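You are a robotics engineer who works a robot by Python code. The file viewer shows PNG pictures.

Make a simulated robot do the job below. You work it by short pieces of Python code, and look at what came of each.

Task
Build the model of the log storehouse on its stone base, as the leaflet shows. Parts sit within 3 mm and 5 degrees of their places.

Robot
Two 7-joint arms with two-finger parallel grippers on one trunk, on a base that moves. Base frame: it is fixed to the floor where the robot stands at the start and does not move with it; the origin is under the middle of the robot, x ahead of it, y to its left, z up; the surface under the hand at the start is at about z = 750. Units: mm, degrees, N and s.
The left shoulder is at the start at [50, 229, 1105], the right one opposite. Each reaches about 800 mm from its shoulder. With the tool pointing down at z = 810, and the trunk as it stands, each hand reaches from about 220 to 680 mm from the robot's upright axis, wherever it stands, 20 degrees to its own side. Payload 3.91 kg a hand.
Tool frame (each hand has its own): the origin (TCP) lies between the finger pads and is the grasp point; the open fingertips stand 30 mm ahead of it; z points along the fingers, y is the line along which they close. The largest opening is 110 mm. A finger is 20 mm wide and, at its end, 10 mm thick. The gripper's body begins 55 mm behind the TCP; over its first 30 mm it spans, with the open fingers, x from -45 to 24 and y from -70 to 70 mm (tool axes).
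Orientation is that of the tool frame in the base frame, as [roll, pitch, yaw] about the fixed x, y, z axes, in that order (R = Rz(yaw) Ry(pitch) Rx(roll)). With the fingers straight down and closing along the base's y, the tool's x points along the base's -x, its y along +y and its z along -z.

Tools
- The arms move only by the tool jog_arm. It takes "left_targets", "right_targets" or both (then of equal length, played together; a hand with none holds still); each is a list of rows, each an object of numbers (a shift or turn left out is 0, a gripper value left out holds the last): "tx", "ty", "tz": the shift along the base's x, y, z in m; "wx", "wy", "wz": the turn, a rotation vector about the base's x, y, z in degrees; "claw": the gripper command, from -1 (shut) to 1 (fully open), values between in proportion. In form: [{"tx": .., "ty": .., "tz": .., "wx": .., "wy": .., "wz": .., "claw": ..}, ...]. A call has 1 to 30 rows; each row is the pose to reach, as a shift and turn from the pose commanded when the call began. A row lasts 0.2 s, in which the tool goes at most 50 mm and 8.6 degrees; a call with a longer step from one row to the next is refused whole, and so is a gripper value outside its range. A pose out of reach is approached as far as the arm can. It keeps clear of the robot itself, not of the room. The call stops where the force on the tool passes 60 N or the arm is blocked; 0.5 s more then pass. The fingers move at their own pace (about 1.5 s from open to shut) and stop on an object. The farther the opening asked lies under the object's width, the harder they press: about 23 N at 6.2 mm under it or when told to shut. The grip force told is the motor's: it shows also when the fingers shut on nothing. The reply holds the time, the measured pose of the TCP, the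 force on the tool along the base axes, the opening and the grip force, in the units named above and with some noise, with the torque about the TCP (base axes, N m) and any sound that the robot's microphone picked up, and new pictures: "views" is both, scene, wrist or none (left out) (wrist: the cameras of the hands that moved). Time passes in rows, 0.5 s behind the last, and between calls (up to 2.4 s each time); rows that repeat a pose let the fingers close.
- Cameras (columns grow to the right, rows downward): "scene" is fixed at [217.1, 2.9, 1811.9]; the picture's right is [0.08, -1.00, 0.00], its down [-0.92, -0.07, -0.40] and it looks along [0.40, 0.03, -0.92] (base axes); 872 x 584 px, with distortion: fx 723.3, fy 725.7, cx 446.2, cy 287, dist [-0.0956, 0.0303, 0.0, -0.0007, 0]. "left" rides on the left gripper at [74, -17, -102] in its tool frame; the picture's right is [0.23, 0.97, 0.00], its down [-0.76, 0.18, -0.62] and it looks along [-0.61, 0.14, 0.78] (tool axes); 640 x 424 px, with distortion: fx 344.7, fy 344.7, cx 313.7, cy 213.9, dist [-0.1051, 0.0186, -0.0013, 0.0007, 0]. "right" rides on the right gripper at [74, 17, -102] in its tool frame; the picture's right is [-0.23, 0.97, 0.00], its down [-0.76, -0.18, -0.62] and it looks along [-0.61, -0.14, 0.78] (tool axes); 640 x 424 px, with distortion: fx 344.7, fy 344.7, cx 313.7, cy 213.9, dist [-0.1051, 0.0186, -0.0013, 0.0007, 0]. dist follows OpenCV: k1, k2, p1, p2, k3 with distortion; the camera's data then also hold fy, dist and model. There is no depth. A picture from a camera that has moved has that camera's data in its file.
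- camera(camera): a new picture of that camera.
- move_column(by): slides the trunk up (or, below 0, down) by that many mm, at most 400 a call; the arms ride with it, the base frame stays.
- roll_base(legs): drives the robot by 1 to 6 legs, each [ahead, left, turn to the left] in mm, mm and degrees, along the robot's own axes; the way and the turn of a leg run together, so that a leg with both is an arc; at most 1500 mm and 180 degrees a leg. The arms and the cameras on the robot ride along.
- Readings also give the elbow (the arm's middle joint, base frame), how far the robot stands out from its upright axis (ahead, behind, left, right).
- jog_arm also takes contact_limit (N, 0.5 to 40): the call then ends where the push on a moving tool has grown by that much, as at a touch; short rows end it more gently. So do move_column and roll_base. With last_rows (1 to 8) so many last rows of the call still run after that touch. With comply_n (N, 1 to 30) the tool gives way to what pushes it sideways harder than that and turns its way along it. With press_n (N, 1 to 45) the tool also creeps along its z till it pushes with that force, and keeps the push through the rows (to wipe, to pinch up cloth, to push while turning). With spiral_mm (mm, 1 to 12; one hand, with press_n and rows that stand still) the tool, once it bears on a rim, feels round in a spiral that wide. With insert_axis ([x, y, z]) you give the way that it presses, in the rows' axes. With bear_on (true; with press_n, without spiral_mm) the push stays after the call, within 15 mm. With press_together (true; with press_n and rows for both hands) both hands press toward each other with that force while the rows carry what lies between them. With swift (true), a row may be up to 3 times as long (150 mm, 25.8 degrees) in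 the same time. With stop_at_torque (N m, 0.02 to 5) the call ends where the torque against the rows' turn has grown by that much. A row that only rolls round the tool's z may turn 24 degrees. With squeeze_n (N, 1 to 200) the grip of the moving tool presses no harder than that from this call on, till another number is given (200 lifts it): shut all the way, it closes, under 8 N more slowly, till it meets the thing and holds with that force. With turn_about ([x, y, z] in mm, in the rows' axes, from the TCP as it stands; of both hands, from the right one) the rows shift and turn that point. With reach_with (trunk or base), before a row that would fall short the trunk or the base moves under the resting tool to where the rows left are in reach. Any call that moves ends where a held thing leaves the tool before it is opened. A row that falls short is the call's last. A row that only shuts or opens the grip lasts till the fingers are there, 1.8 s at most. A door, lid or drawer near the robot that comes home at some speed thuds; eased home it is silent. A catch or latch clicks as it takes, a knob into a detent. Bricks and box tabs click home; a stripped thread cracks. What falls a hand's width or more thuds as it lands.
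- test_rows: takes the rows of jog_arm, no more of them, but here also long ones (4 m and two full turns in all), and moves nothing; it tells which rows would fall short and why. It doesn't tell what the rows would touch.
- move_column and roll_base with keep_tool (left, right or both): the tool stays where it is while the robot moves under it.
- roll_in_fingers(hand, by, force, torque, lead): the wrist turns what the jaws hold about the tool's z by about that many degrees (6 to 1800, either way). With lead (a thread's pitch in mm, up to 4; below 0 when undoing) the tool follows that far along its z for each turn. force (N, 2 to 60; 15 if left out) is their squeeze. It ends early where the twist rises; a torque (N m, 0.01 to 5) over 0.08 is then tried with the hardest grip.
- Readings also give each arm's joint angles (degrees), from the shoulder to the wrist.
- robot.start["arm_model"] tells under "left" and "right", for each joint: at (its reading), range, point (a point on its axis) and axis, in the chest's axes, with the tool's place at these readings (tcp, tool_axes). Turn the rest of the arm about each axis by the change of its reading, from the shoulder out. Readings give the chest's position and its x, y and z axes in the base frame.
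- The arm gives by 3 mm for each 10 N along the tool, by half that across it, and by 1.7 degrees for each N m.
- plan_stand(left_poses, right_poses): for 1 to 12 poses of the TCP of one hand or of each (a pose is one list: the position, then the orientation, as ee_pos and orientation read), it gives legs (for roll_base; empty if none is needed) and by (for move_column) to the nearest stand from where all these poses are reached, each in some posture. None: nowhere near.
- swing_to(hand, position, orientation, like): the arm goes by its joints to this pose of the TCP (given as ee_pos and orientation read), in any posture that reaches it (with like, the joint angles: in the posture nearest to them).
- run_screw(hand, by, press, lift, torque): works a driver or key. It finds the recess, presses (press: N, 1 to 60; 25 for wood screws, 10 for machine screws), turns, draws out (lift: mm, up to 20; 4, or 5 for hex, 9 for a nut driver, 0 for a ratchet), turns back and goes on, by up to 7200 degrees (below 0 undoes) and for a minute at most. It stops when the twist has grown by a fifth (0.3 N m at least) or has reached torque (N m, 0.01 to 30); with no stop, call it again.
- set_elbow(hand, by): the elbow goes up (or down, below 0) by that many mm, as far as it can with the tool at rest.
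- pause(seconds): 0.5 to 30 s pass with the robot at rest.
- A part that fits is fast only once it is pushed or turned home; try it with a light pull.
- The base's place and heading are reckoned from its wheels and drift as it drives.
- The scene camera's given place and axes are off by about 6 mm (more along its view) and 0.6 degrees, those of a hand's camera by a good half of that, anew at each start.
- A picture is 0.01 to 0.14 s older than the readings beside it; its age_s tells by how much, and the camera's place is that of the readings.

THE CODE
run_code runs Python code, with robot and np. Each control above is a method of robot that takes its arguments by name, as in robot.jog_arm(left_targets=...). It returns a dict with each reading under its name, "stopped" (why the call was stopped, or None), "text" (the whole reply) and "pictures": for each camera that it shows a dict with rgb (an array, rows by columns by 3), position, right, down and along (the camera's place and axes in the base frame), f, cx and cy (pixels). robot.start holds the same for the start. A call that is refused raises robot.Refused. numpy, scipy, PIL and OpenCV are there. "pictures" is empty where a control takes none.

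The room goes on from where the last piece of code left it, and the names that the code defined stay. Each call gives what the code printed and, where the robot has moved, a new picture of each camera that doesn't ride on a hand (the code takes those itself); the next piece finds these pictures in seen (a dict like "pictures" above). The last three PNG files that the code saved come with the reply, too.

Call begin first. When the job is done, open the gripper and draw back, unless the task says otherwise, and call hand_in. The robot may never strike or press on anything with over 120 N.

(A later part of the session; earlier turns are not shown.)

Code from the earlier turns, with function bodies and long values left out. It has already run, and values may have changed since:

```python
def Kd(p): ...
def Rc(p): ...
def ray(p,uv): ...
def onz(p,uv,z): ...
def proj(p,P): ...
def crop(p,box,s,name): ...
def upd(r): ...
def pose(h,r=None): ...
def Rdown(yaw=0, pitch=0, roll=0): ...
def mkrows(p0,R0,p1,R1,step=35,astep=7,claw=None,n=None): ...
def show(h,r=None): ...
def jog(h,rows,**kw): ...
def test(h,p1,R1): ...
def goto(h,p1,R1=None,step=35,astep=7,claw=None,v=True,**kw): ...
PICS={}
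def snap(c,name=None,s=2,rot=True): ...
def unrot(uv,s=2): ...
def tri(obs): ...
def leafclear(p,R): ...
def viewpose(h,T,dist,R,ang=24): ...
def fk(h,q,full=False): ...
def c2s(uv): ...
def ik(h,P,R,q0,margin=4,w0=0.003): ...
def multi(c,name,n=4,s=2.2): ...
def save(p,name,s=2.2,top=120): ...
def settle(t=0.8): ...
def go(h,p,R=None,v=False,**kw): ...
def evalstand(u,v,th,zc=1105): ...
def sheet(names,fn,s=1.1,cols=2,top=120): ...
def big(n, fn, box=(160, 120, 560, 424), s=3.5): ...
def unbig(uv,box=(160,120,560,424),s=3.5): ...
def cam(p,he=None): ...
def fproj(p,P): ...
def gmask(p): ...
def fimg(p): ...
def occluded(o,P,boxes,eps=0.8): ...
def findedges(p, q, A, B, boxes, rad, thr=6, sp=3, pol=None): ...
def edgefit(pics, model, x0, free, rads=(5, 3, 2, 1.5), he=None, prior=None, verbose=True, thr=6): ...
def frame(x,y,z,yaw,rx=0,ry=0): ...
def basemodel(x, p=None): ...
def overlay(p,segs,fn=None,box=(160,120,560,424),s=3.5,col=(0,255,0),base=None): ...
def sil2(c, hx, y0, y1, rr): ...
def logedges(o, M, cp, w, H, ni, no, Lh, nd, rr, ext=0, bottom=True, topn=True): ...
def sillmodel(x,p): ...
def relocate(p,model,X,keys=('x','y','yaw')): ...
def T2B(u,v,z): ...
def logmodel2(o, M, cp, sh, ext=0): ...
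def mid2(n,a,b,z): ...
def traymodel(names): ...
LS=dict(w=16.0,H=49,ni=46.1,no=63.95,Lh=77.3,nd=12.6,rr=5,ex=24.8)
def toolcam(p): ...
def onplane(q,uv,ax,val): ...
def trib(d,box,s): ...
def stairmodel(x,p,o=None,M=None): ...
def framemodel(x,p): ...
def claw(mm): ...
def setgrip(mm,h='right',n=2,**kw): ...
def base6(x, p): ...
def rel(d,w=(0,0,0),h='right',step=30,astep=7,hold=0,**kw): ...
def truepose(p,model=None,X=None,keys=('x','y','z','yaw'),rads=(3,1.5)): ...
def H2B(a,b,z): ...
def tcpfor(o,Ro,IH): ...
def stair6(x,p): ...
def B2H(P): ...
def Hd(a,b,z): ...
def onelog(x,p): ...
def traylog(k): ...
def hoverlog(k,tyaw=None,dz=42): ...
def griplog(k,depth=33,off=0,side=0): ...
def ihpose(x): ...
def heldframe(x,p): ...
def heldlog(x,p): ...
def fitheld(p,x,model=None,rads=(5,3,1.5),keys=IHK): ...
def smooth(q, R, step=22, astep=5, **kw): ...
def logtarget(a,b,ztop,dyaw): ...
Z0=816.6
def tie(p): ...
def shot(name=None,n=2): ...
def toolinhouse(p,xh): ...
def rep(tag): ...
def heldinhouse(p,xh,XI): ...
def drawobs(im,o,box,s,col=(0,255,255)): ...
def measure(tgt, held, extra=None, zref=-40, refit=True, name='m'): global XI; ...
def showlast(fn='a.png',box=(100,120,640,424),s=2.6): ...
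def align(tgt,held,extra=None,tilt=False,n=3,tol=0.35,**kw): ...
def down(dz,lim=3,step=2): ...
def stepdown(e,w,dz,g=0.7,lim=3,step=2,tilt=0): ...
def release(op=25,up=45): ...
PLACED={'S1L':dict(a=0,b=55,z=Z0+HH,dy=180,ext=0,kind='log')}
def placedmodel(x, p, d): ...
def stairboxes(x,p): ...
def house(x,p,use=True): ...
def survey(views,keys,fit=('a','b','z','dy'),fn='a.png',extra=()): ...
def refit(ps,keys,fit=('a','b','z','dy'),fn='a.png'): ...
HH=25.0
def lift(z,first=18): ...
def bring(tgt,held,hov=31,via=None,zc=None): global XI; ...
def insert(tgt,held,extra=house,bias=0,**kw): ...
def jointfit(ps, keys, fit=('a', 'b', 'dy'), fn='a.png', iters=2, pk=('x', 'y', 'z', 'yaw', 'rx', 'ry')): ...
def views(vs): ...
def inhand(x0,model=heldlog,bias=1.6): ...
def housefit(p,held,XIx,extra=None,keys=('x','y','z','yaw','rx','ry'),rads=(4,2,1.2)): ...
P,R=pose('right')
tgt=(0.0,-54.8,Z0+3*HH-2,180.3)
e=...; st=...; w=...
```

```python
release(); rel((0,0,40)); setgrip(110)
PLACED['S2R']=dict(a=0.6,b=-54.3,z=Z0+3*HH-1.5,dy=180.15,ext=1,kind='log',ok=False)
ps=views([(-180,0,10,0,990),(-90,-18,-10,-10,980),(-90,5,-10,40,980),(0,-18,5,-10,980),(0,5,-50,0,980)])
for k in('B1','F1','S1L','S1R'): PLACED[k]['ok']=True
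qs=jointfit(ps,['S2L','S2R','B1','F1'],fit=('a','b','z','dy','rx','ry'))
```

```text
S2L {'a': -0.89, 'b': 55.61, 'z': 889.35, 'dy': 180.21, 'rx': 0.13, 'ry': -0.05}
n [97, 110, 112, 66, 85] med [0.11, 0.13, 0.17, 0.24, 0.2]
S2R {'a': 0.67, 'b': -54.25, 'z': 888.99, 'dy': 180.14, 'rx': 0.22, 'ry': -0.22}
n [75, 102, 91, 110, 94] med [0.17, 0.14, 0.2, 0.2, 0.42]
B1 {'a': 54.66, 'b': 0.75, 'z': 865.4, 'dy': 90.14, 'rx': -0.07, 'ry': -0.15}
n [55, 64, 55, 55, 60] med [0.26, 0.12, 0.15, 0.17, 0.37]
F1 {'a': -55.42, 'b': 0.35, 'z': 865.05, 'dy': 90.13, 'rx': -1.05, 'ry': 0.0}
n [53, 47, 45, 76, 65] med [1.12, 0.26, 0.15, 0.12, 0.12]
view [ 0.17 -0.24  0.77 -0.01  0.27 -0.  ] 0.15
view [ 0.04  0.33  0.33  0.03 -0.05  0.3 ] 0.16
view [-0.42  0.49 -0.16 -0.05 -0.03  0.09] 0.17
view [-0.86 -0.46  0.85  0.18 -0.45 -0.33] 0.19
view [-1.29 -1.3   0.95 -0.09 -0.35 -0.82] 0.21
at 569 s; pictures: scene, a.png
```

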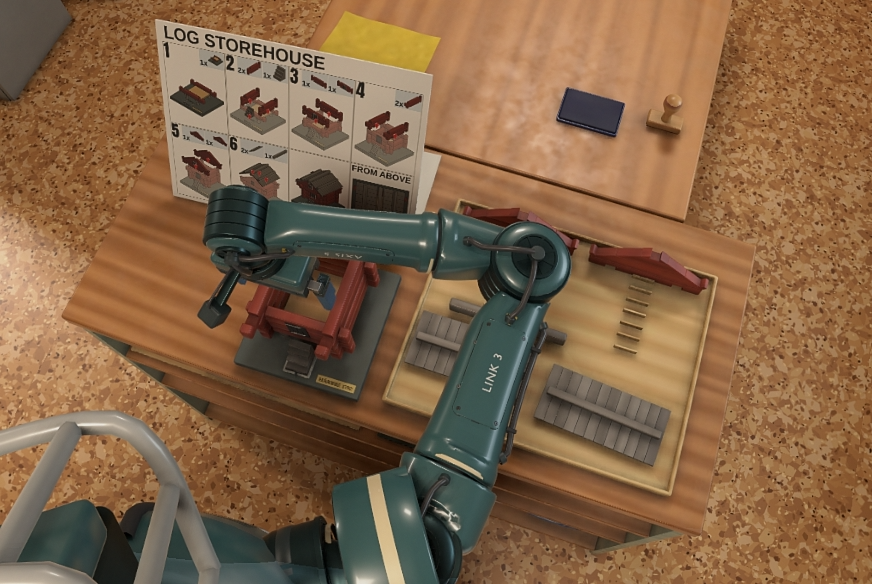

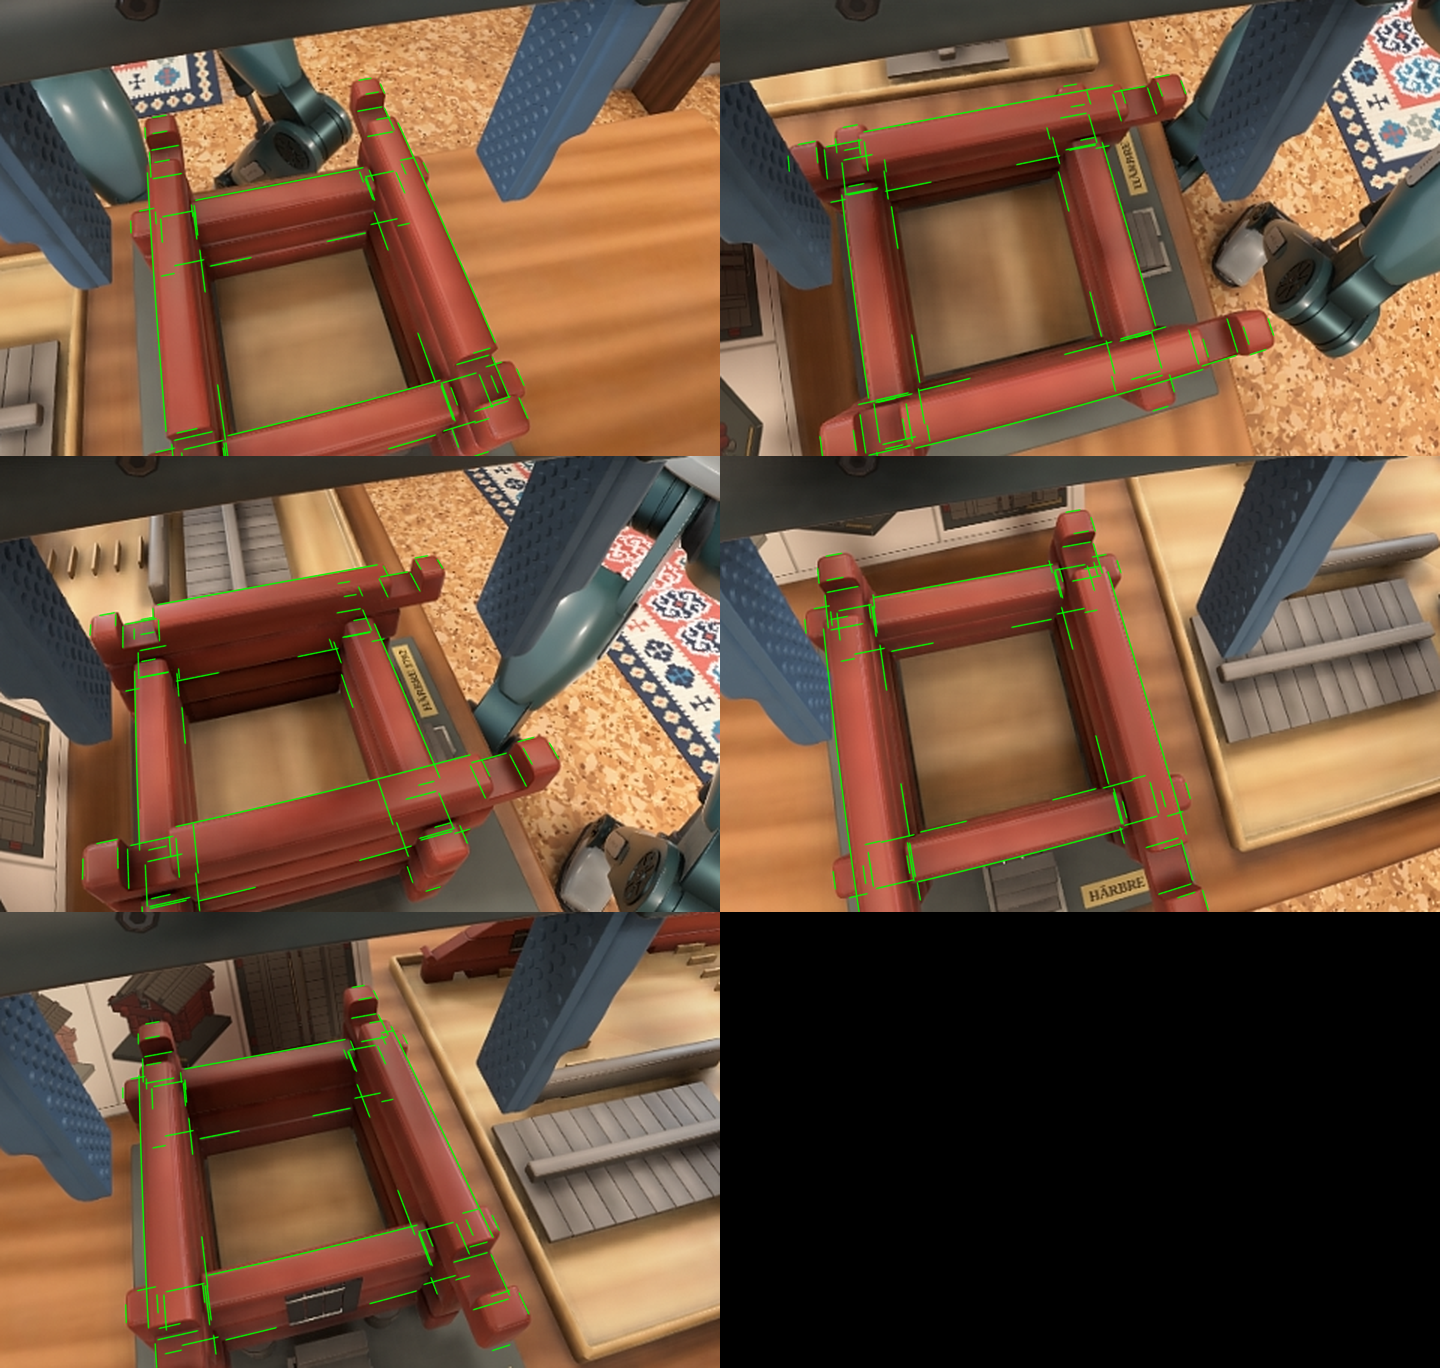

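```python
for k,z in dict(S1L=841,S1R=841,B1=865.1,F1=865.1,S2L=889.2,S2R=889.2).items(): PLACED[k].update(z=z,rx=0,ry=0)
LS['H']=48.5; LS['nd']=12.4
smooth(T2B(600,150,980),Rdown(-13,10),step=35)
for i,(yaw,pitch,q) in enumerate([(-13,35,(680,105,860)),(-13,10,(715,100,890)),(-13,35,(680,-112,860)),(-13,10,(715,-112,890))]):
    R=Rdown(yaw,pitch); q=T2B(*q); t=test('right',q,R)
    if 'every' not in t : print(i,t[:150]); continue
    smooth(q,R,step=35); shot('gv%d'%i)
big('gv0','a.png',box=(130,140,560,424),s=3.3); big('gv1','b.png',box=(130,140,560,424),s=3.3); big('gv2','c.png',box=(130,140,560,424),s=3.3)
```

```text
at 583 s; pictures: scene, a.png, b.png, c.png
```

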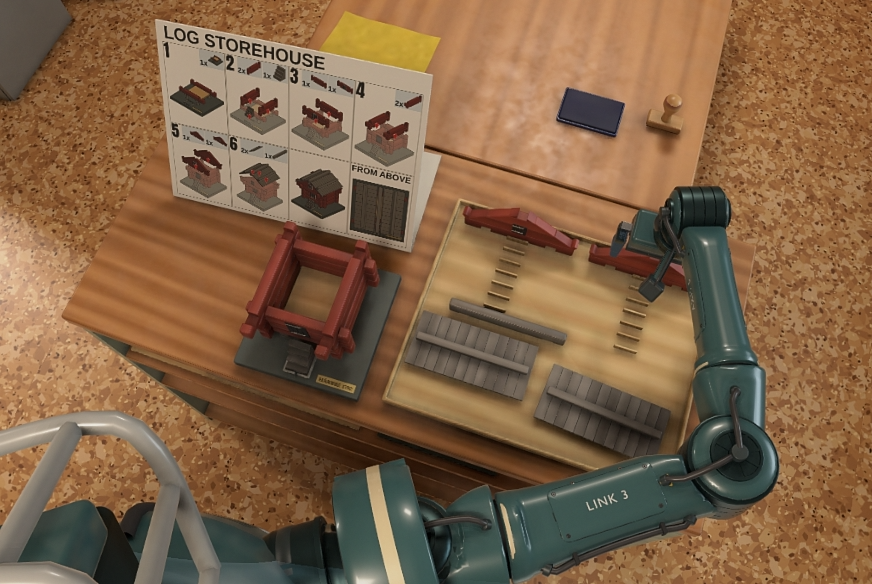

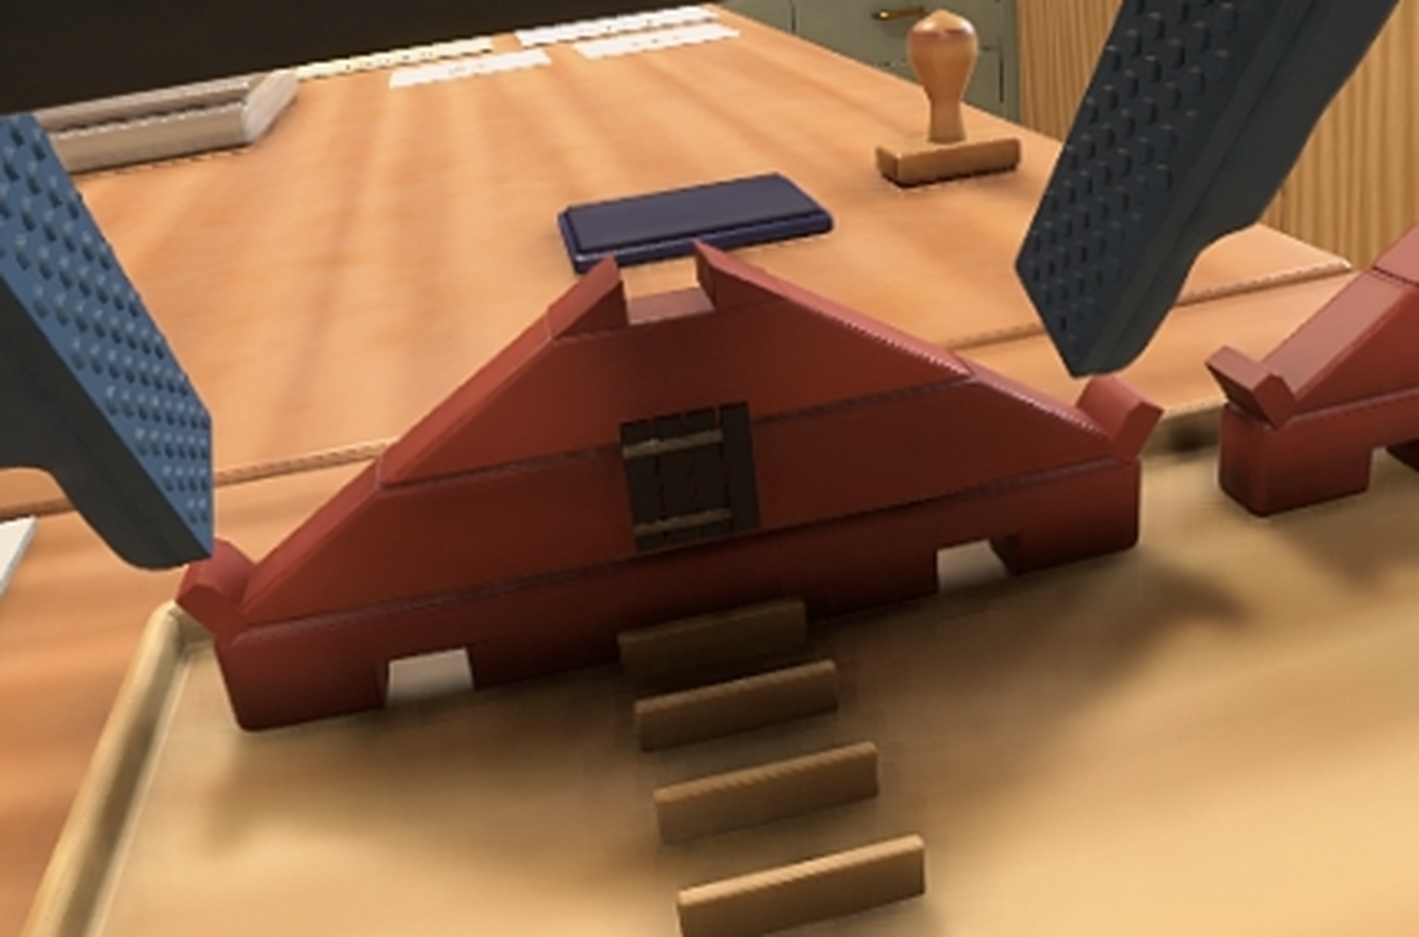

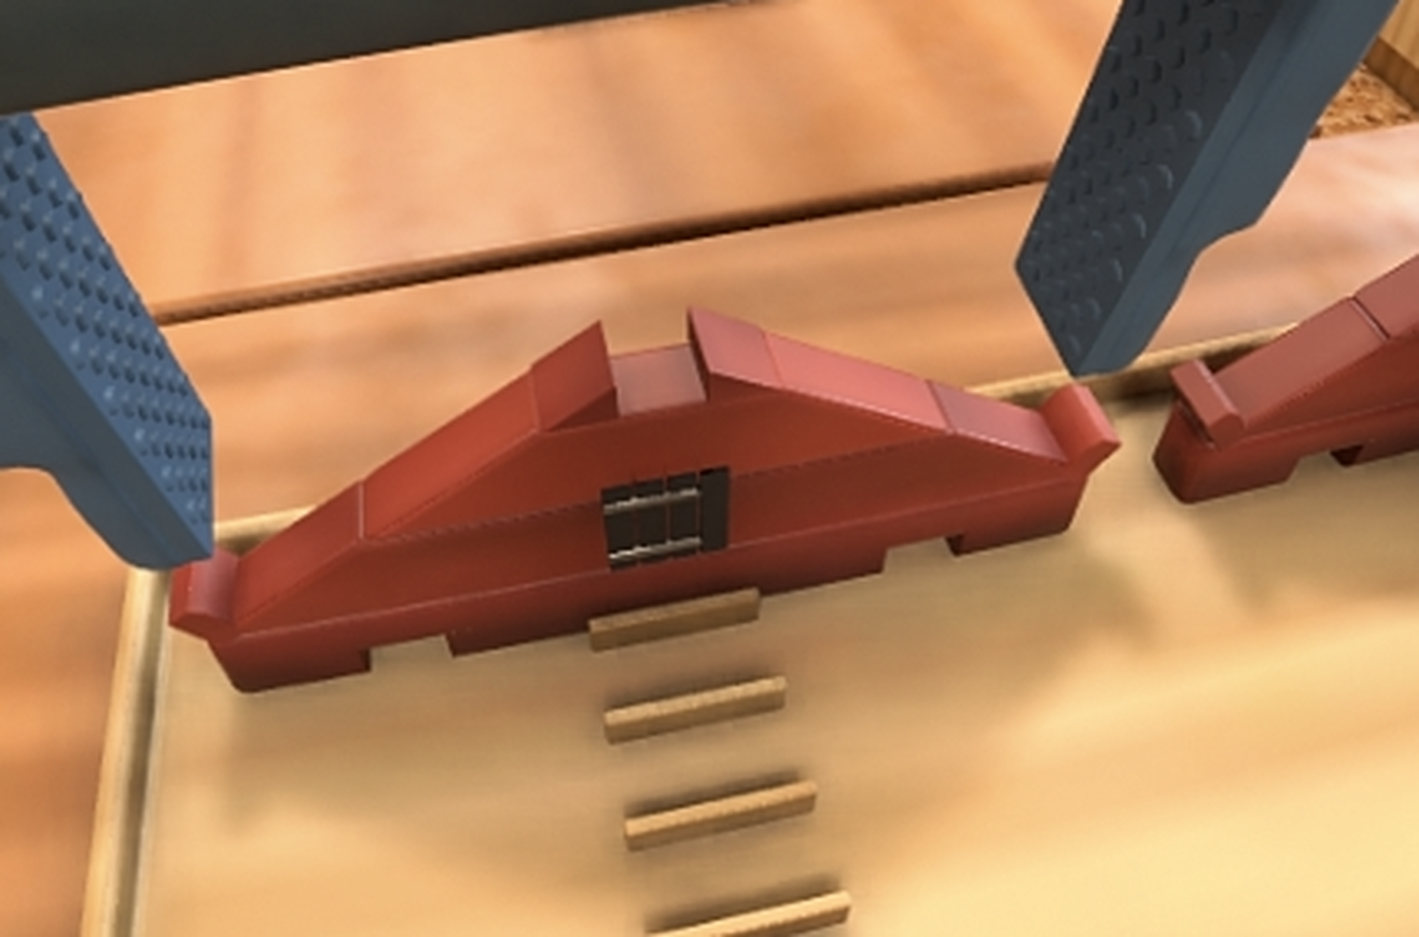

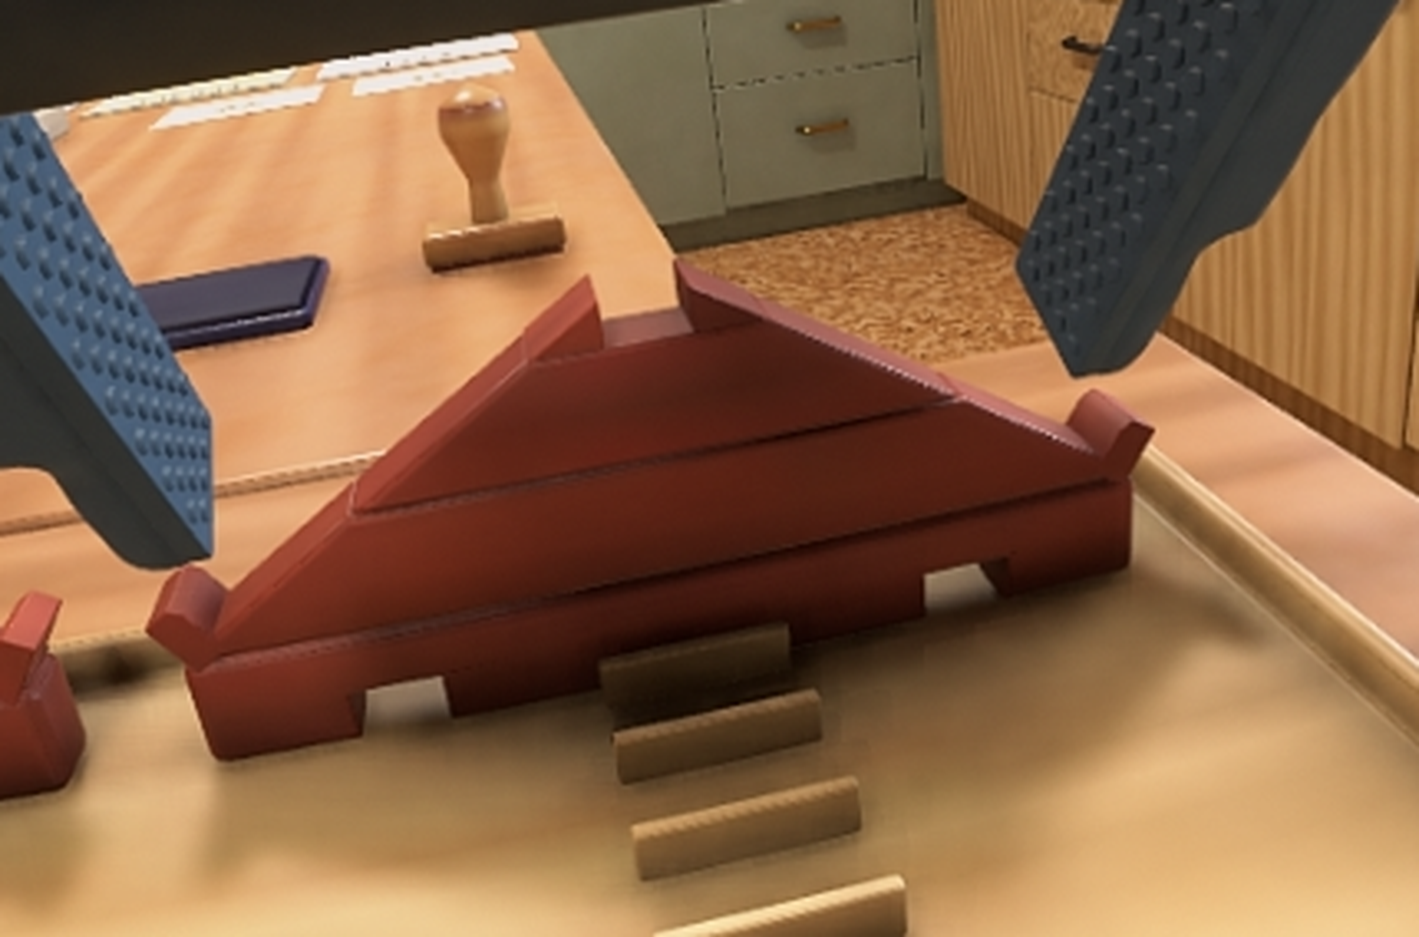

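```python
bx=(130,140,560,424)
pts={'nfL':((630,324),(619,417)),'nfR':((715,310),(707,401)),'pkLb':((613,255),(600,320)),'pkRb':((695,241),(689,306)),'pkRf':((713,262),(707,371)),'bnLi':((470,649),(446,633)),'bnRi':((938,549),(887,548)),'bnLo':((376,665),(364,650)),'bnRo':((1019,534),(963,535)),
'hookRin':((1112,443),(1066,463)),'hookRtop':((1140,402),(1106,440)),'hookRout':((1163,412),(1121,443)),'hookLin':((238,605),(232,626)),'hookLout':((176,600),(168,623)),'seamL':((385,487),(362,541)),'seamR':((972,374),(952,430))}
Q={}
for k,(a,b) in pts.items():
    X,e=trib({'gv0':a,'gv1':b},bx,3.3); Q[k]=X
c=(Q['nfL']+Q['nfR'])/2; o,M=frame(c[0],c[1],754.3,74.5); print(c)
for k,X in Q.items(): print(k,(X-o)@M)
```

```text
[749.86 -78.66 824.16]
nfL [ 7.68  0.19 70.02]
nfR [-7.68 -0.19 69.69]
pkLb [  7.75 -15.27  78.02]
pkRb [ -7.96 -15.    78.15]
pkRf [-7.66  1.28 79.14]
bnLi [46.4  -0.74  9.73]
bnRi [-46.92   0.3   11.35]
bnLo [63.46  0.56 11.01]
bnRo [-64.01   0.78  10.99]
hookRin [-86.41  -2.68  24.92]
hookRtop [-91.43  -0.12  34.38]
hookRout [-96.98  -1.22  30.35]
hookLin [84.57  1.79 29.83]
hookLout [95.79  0.37 32.2 ]
seamL [55.4  -0.12 47.2 ]
seamR [-55.84  -0.6   47.51]
at 583 s; pictures: none, as the robot has not moved
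```

```python
GS=dict(th=33.3,za=83.7,nh=7.9,zn=70,dh=102,hh=10,ht=6,zs=47.6,gw=8,gl=93,gnd=11.5)
def gablemodel(o,M,cp,g=None):
    g=g or GS; W=lambda s,t,z:o+M@np.array([s,t,z]); c=(np.array(cp)-o)@M; th=np.radians(g['th']); tn=np.tan(th); za,nh,zn,hw=g['za'],g['nh'],g['zn'],g['gw']; S=[];B=[]
    zz=lambda s:za-abs(s)*tn; sn=(za-zn)/tn; ss=(za-g['zs'])/tn; tf=hw*np.sign(c[1]); side=abs(c[1])>hw+25
    for sg in(1,-1):
        u=np.array([sg*np.cos(th),0,-np.sin(th)]); n=np.array([sg*np.sin(th),0,np.cos(th)]); A=np.array([0,0,za]); sh=g['dh']*np.cos(th); up=(c-A)@n>3
        for t in(hw,-hw):
            v=up or t==tf
            S.append((W(sg*(nh+.5),t,zz(nh+.5)),W(sg*(sn-.5),t,zz(sn-.5))) if v else None)
            far=(c[1]*np.sign(t)<hw); k=0.45
            S.append((W(sg*(sn+1),t,zz(sn+1)-k),W(sg*(sh-2),t,zz(sh-2)-k)) if (far and up) or (not up and t==tf) else None)
        X=lambda P:(W(P[0],-hw+1.2,P[2]),W(P[0],hw-1.2,P[2]))
        S+=[X([sg*nh,0,zz(nh)]),X([sg*nh,0,zn]),X([sg*ss,0,g['zs']]) if up else None]
        h0=A+u*g['dh']; S+=[X(h0) if up else None,X(h0+n*g['hh']),X(h0+n*g['hh']+u*g['ht'])]
        S+=[(W(sg*47,tf,g['gnd']),W(sg*63,tf,g['gnd'])) if side else None,(W(sg*46.1,tf,2),W(sg*46.1,tf,10)) if side and c[0]*sg>46 or side and abs(c[0])<40 else None]
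        S+=[(W(sg*22,tf,1.),W(sg*44,tf,1.)) if side else None,(W(sg*66,tf,1.),W(sg*88,tf,1.)) if side else None]
        Ms=M@np.array([u,[0,1,0],n]).T; d0=(nh+4)/np.cos(th)
        B.append((W(*(A+u*(d0+g['dh'])/2-n*4.4)),Ms,((g['dh']-d0)/2,hw-.6,4)))
        B.append((W(*(h0+u*g['ht']/2+n*(g['hh']-3)/2)),Ms,(g['ht']/2-.4,hw-.4,(g['hh']+3)/2-.4)))
        B.append((W(sg*(nh+3.2),0,(zn+zz(nh+6))/2),M,(3,hw-.4,(zz(nh+6)-zn)/2)))
        B.append((W(sg*78.5,0,12),M,(14,hw-.6,11)))
    S+=[(W(-nh+1,t,zn),W(nh-1,t,zn)) for t in(hw,-hw)]
    B+=[(W(0,0,12),M,(45.6,hw-.6,11))]
    for z0,z1 in[(12,24),(24,32),(32,40),(40,48),(48,56),(56,63),(63,zn-.3)]: B.append((W(0,0,(z0+z1)/2),M,((za-z1)/tn-.8,hw-.5,(z1-z0)/2)))
    return S,B
KIND={'gable':gablemodel}
def onegable(x,p):
    o,M=frame(x['x'],x['y'],x['z'],x['yaw']); return gablemodel(o,M,cam(p)['position'],x if 'th' in x else None)
c0=o+frame(0,0,0,74.5)[1]@[0,-8,0]
XG=dict(GS,x=c0[0],y=c0[1],z=754.3,yaw=74.5)
ps=[PICS[n] for n in('gv0','gv1')]
XG=edgefit(ps,onegable,XG,['x','y','z','yaw'],rads=(3,2))
XG=edgefit(ps,onegable,XG,['x','y','z','yaw','th','za','nh','zn','dh','hh','ht','zs','gnd'],rads=(3,2,1.5))
overlay(ps[0],onegable(XG,ps[0])[0],'a.png',box=bx,s=3.3); overlay(ps[1],onegable(XG,ps[1])[0],'b.png',box=bx,s=3.3);
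```

```text
{'x': 757.0, 'y': -80.43, 'z': 754.35, 'yaw': 74.54}
n [188, 208] med [0.18, 0.58]
{'x': 756.94, 'y': -80.47, 'z': 754.49, 'yaw': 74.52, 'th': 33.16, 'za': 83.46, 'nh': 7.71, 'zn': 69.84, 'dh': 101.65, 'hh': 9.74, 'ht': 5.91, 'zs': 47.25, 'gnd': 11.21}
n [189, 211] med [0.14, 0.48]
at 583 s; pictures: a.png, b.png
```

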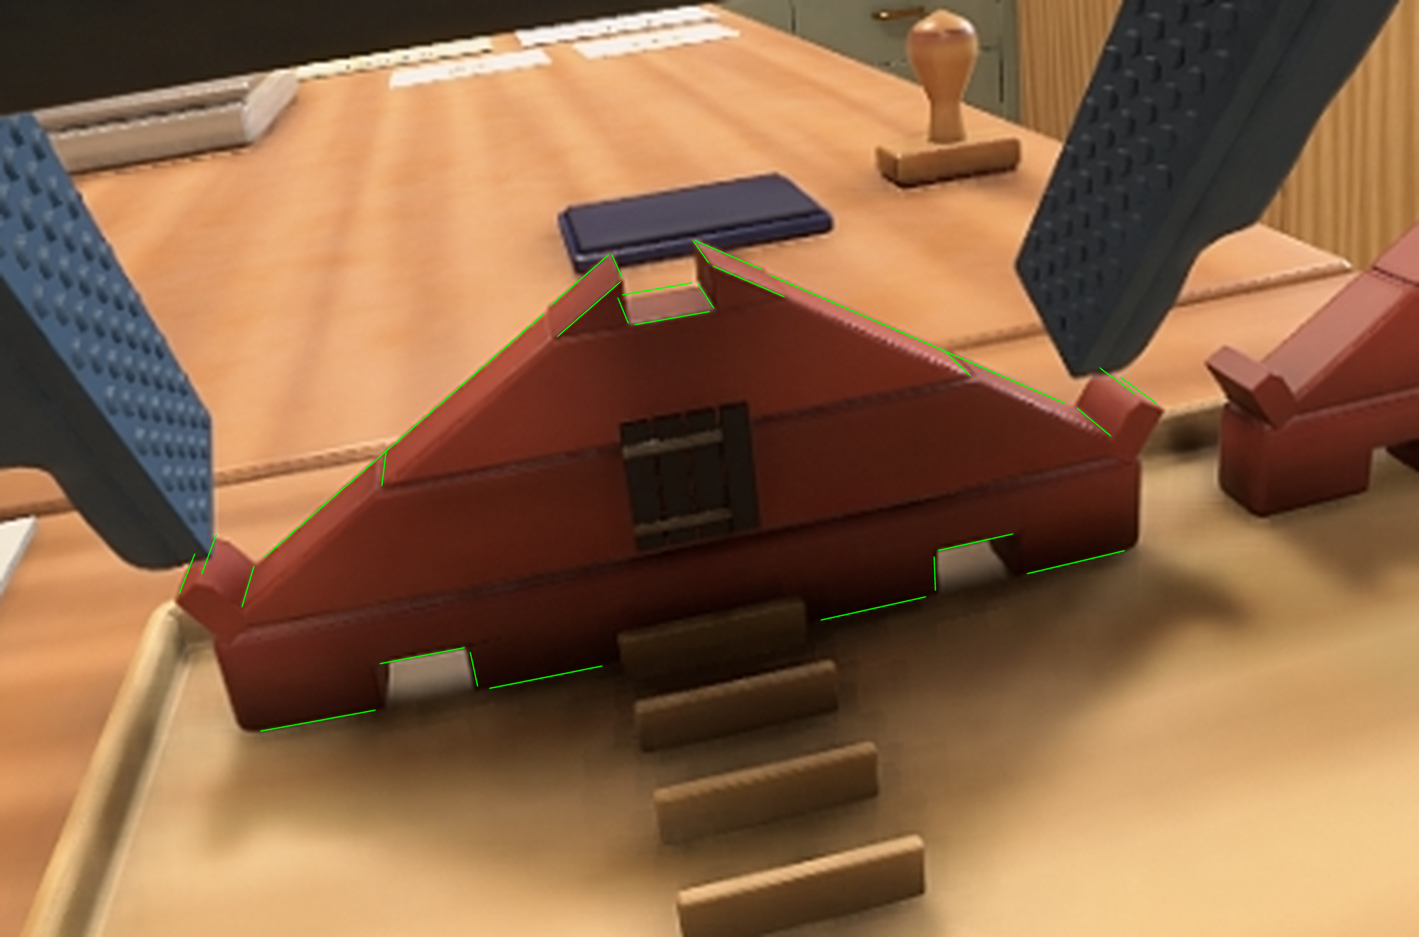

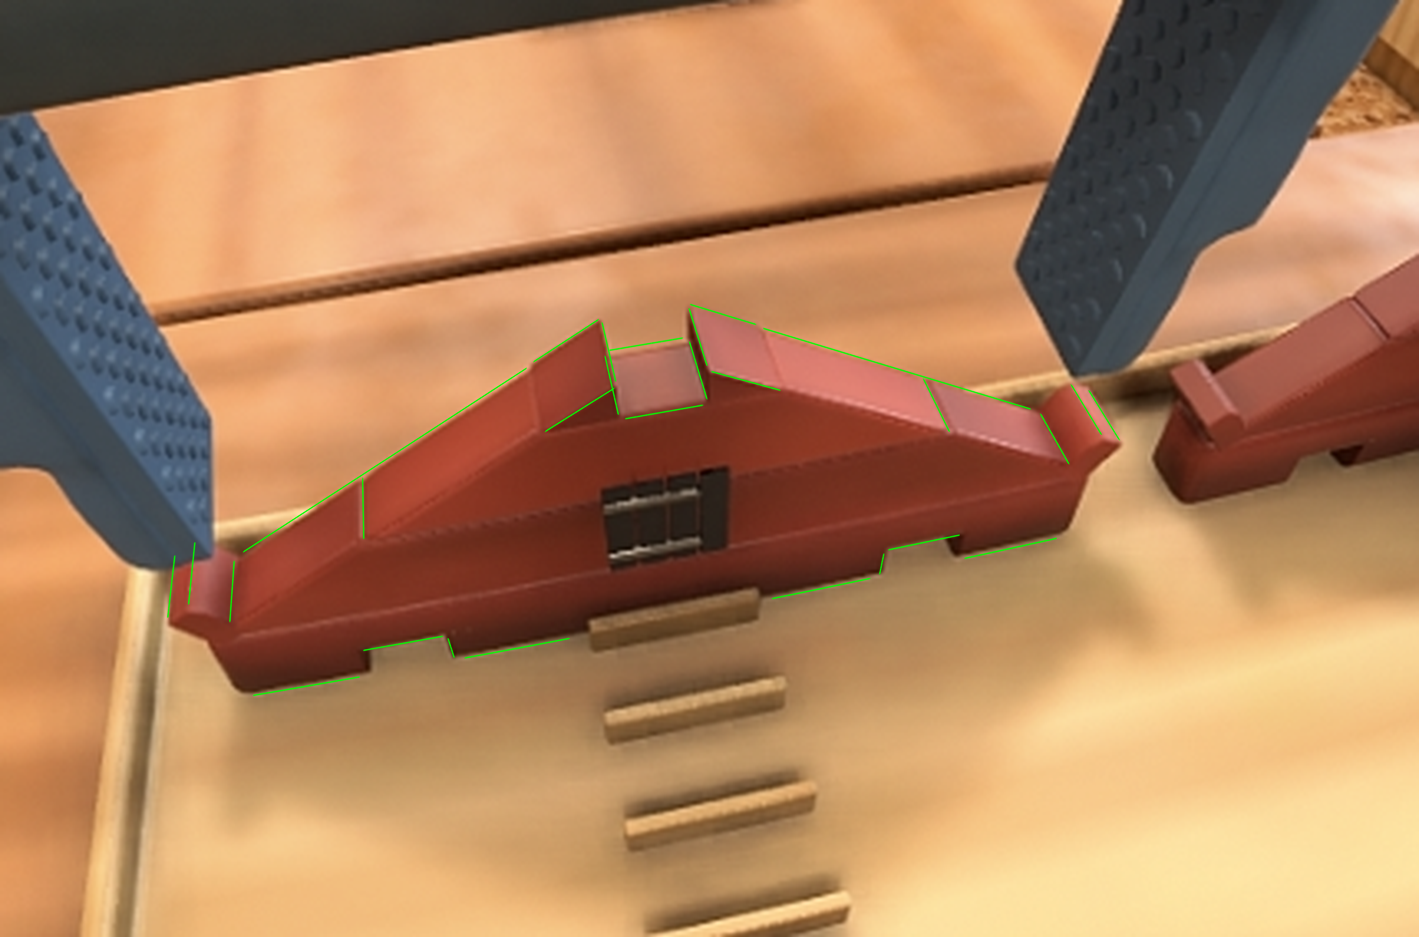

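```python
P=onz(cam(PICS['gv2']),unbig([(605,347),(697,330)],bx,3.3),824.3); c0=P.mean(0)+frame(0,0,0,74.5)[1]@[0,-8,0]; print(c0)
X2=dict(XG,x=c0[0],y=c0[1]); ps=[PICS[n] for n in('gv2','gv3')]
X2=edgefit(ps,onegable,X2,['x','y','z','yaw'],rads=(5,3,2))
X3=edgefit(ps,onegable,X2,['x','y','z','yaw','th','za','nh','zn','dh','hh','ht','zs','gnd'],rads=(2,1.5))
for k in GS: GS[k]=(XG[k]+X3[k])/2
print(GS)
GAB={'win':dict(x=XG['x'],y=XG['y'],z=754.4,yaw=XG['yaw']),'plain':dict(x=X2['x'],y=X2['y'],z=754.4,yaw=X2['yaw'])}
def hovergable(k):
    x=GAB[k]; q=np.array([x['x'],x['y'],x['z']+78+42]); R=Rdown(x['yaw']-180); print(test('right',q,R),test('right',q-[0,0,55],R))
    P,_=pose('right'); smooth([q[0],q[1],max(P[2],905)],R,step=35,astep=8); smooth(q,R); p=shot('hv')
    x2=edgefit([p],onegable,x,['x','y','yaw'],rads=(4,2.5,1.5)); print('tcp',pose('right')[0]); overlay(p,onegable(x2,p)[0],'hv.png'); GAB[k]=x2
setgrip(28); hovergable('plain')
```

```text
[ 705.96 -285.38  824.3 ]
{'x': 701.92, 'y': -283.42, 'z': 755.88, 'yaw': 74.5}
n [192, 208] med [0.33, 0.96]
{'x': 700.88, 'y': -282.86, 'z': 757.87, 'yaw': 74.49, 'th': 33.13, 'za': 81.73, 'nh': 7.58, 'zn': 68.59, 'dh': 100.07, 'hh': 10.03, 'ht': 5.43, 'zs': 45.88, 'gnd': 10.8}
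n [193, 215] med [0.15, 0.37]
{'th': np.float64(33.14504621634856), 'za': np.float64(82.59726081115281), 'nh': np.float64(7.643996443709689), 'zn': np.float64(69.21854491903493), 'dh': np.float64(100.85944914437624), 'hh': np.float64(9.88717379552092), 'ht': np.float64(5.671673816524287), 'zs': np.float64(46.56599676390239), 'gw': 8.0, 'gl': 93.0, 'gnd': np.float64(11.004325985092006)}
every row is in reach every row is in reach
{'x': 703.42, 'y': -283.34, 'yaw': 74.49}
n [130] med [0.35]
tcp [ 703.2 -283.5  874.1]
at 590 s; pictures: scene, hv.png
```

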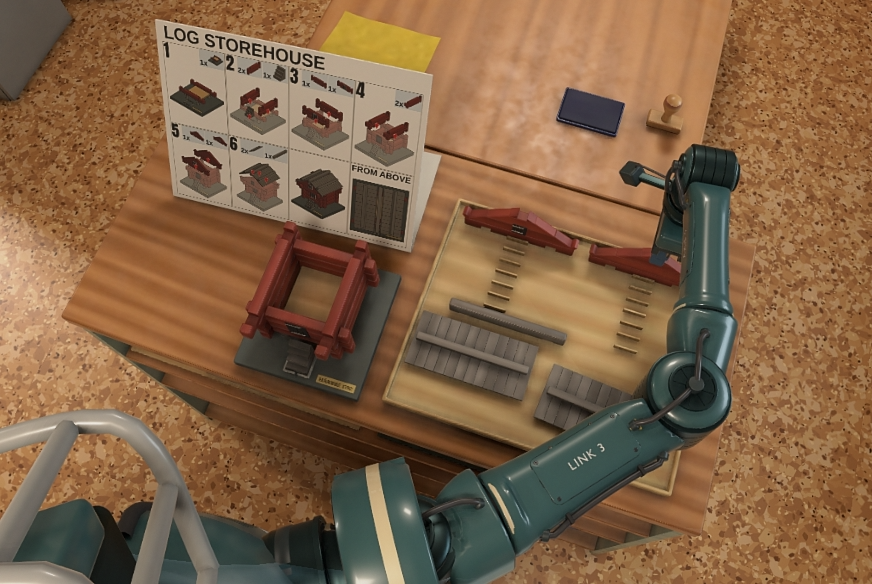

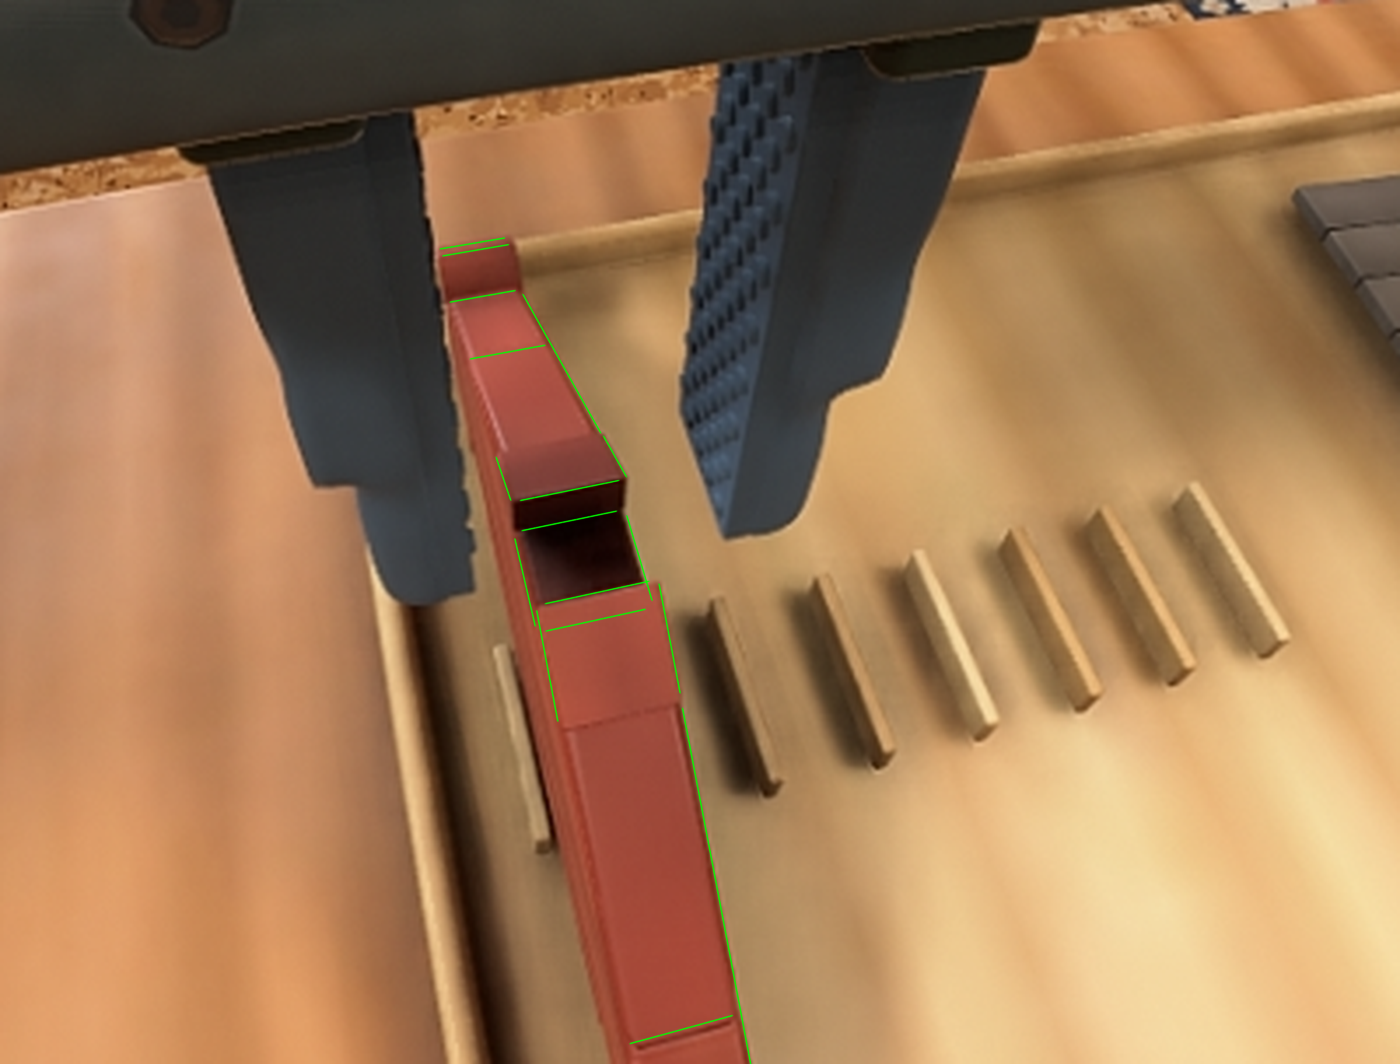

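```python
for k in GS: GS[k]=float(XG[k])
p=PICS['hv']; x=edgefit([p],onegable,GAB['plain'],['x','y','z','yaw'],rads=(2.5,1.5))
o_=edgefit.obs[0]; print({int(k):(int((o_[0]==k).sum()),round(float(np.median(edgefit.rs[0][o_[0]==k])),2)) for k in np.unique(o_[0])})
x4=edgefit([p],onegable,dict(GS,**x),['x','y','z','yaw','zs','dh','nh','zn'],rads=(1.5,1.5))
def gripgable(k,zt=68):
    x=GAB[k]; st=go('right',[x['x'],x['y'],x['z']+zt],Rdown(x['yaw']-180),step=8,contact_limit=4,v=True)
    if st: raise RuntimeError('touch')
    p=shot('g0'); x2=edgefit([p],onegable,x,['x','y','z','yaw'],rads=(3,2,1.5)); P,R=p['tcp']; e=R.inv().apply(np.array([x2['x'],x2['y'],x2['z']])-P); print('in tool before',e)
    if abs(e[1]-0.4)>1.0: rel(R.apply([0,e[1]-0.4,0]),contact_limit=3)
    jog('right',[{'claw':-1}]*3); settle(); show('right'); return e
def heldgable(x,p):
    o,M=heldframe(x,p); return gablemodel(o,M,cam(p)['position'])
e=gripgable('plain'); lift(850)
XI=inhand(dict(ix=e[0],iy=0.45,iz=e[2],iyaw=-0.6,irx=-0.2,iry=0),heldgable,bias=0)
```

```text
{'x': 703.99, 'y': -282.55, 'z': 755.23, 'yaw': 74.48}
n [126] med [0.22]
{0: (10, 0.33), 1: (24, -0.09), 2: (6, 1.28), 4: (10, 0.14), 6: (8, -0.15), 14: (4, -0.23), 15: (15, 0.32), 16: (3, 0.01), 18: (9, 0.0), 19: (8, 0.35), 20: (1, 0.48), 21: (6, -0.26), 22: (5, -0.37), 23: (3, -0.3), 28: (7, -0.63), 29: (7, 0.57)}
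{'x': 702.32, 'y': -285.0, 'z': 750.07, 'yaw': 74.59, 'zs': 45.78, 'dh': 105.04, 'nh': 8.02, 'zn': 69.48}
n [128] med [0.19]
right pos [702.5, -282.9, 824.1] ori [179.8, 0.3, 74.6] F [-0.7, 0.5, -0.4] T [0.0, 0.0, -0.01] open 28.3 grip 0.1 stop None t 593.6
{'x': 704.06, 'y': -282.21, 'z': 756.06, 'yaw': 74.35}
n [119] med [0.2]
in tool before [ 0.51  0.62 67.27]
right pos [702.5, -282.9, 824.1] ori [179.8, 0.3, 74.6] F [-0.3, 0.0, 0.6] T [-0.04, 0.05, 0.0] open 15.9 grip 23.1 stop None t 595.4
{'ix': 0.18, 'iy': 1.47, 'iz': 67.0, 'iyaw': -0.62}
n [95] med [0.18]
{'ix': 0.18, 'iy': 1.47, 'iyaw': -0.61}
n [95] med [0.18]
at 599 s; pictures: scene, ih.png
```

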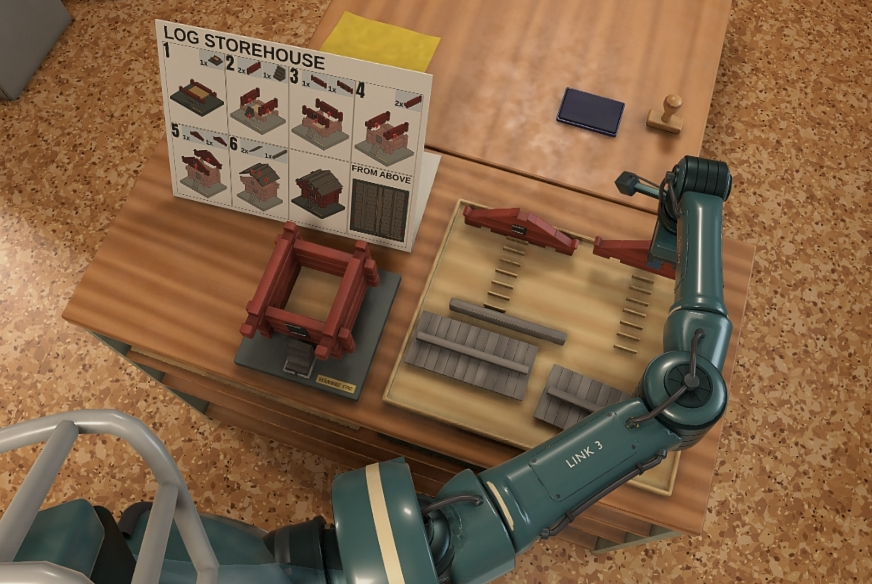

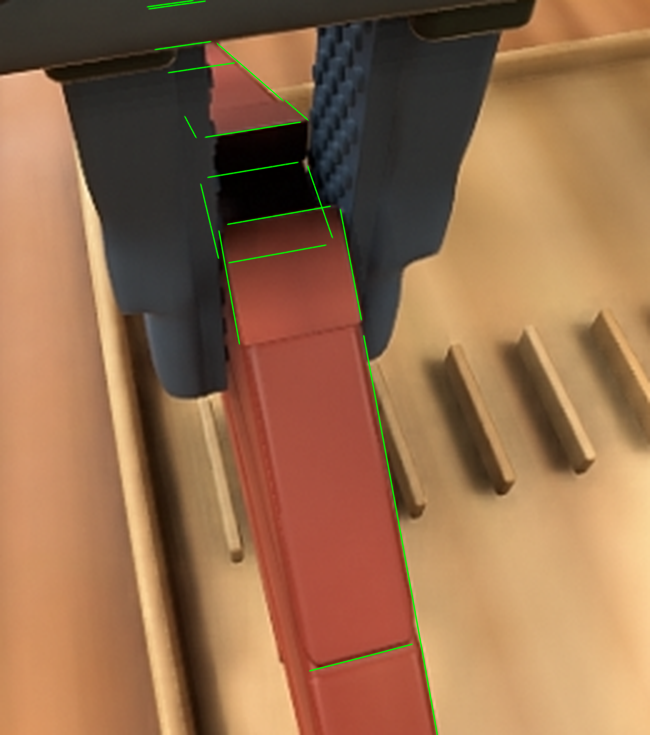

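```python
XI['iy']=1.0
smooth(T2B(700,-100,900),Rdown(-105.5)); smooth(T2B(640,-20,985),Rdown(-105))
tgt=(54.9,0.7,865.2,90.65); bring(tgt,heldgable,hov=33)
e,w=measure(tgt,heldgable,house,refit=False,zref=12); showlast()
```

```text
right pos [657.3, 209.2, 984.3] ori [-179.8, -0.2, 78.0] F [0.5, -0.7, -1.1] T [0.0, -0.03, 0.0] open 15.9 grip 23.1 stop None t 609.4
house d [ 0.57  1.46  0.85  0.09  0.06 -0.21] n 281 med 0.19
  IH [ 0.18  1.   67.   -0.61] (95, np.float64(0.18)) err a,b,z [ 1.   -1.58 31.7 ] rot [0.07 0.31 0.04]
at 611 s; pictures: scene, a.png
```

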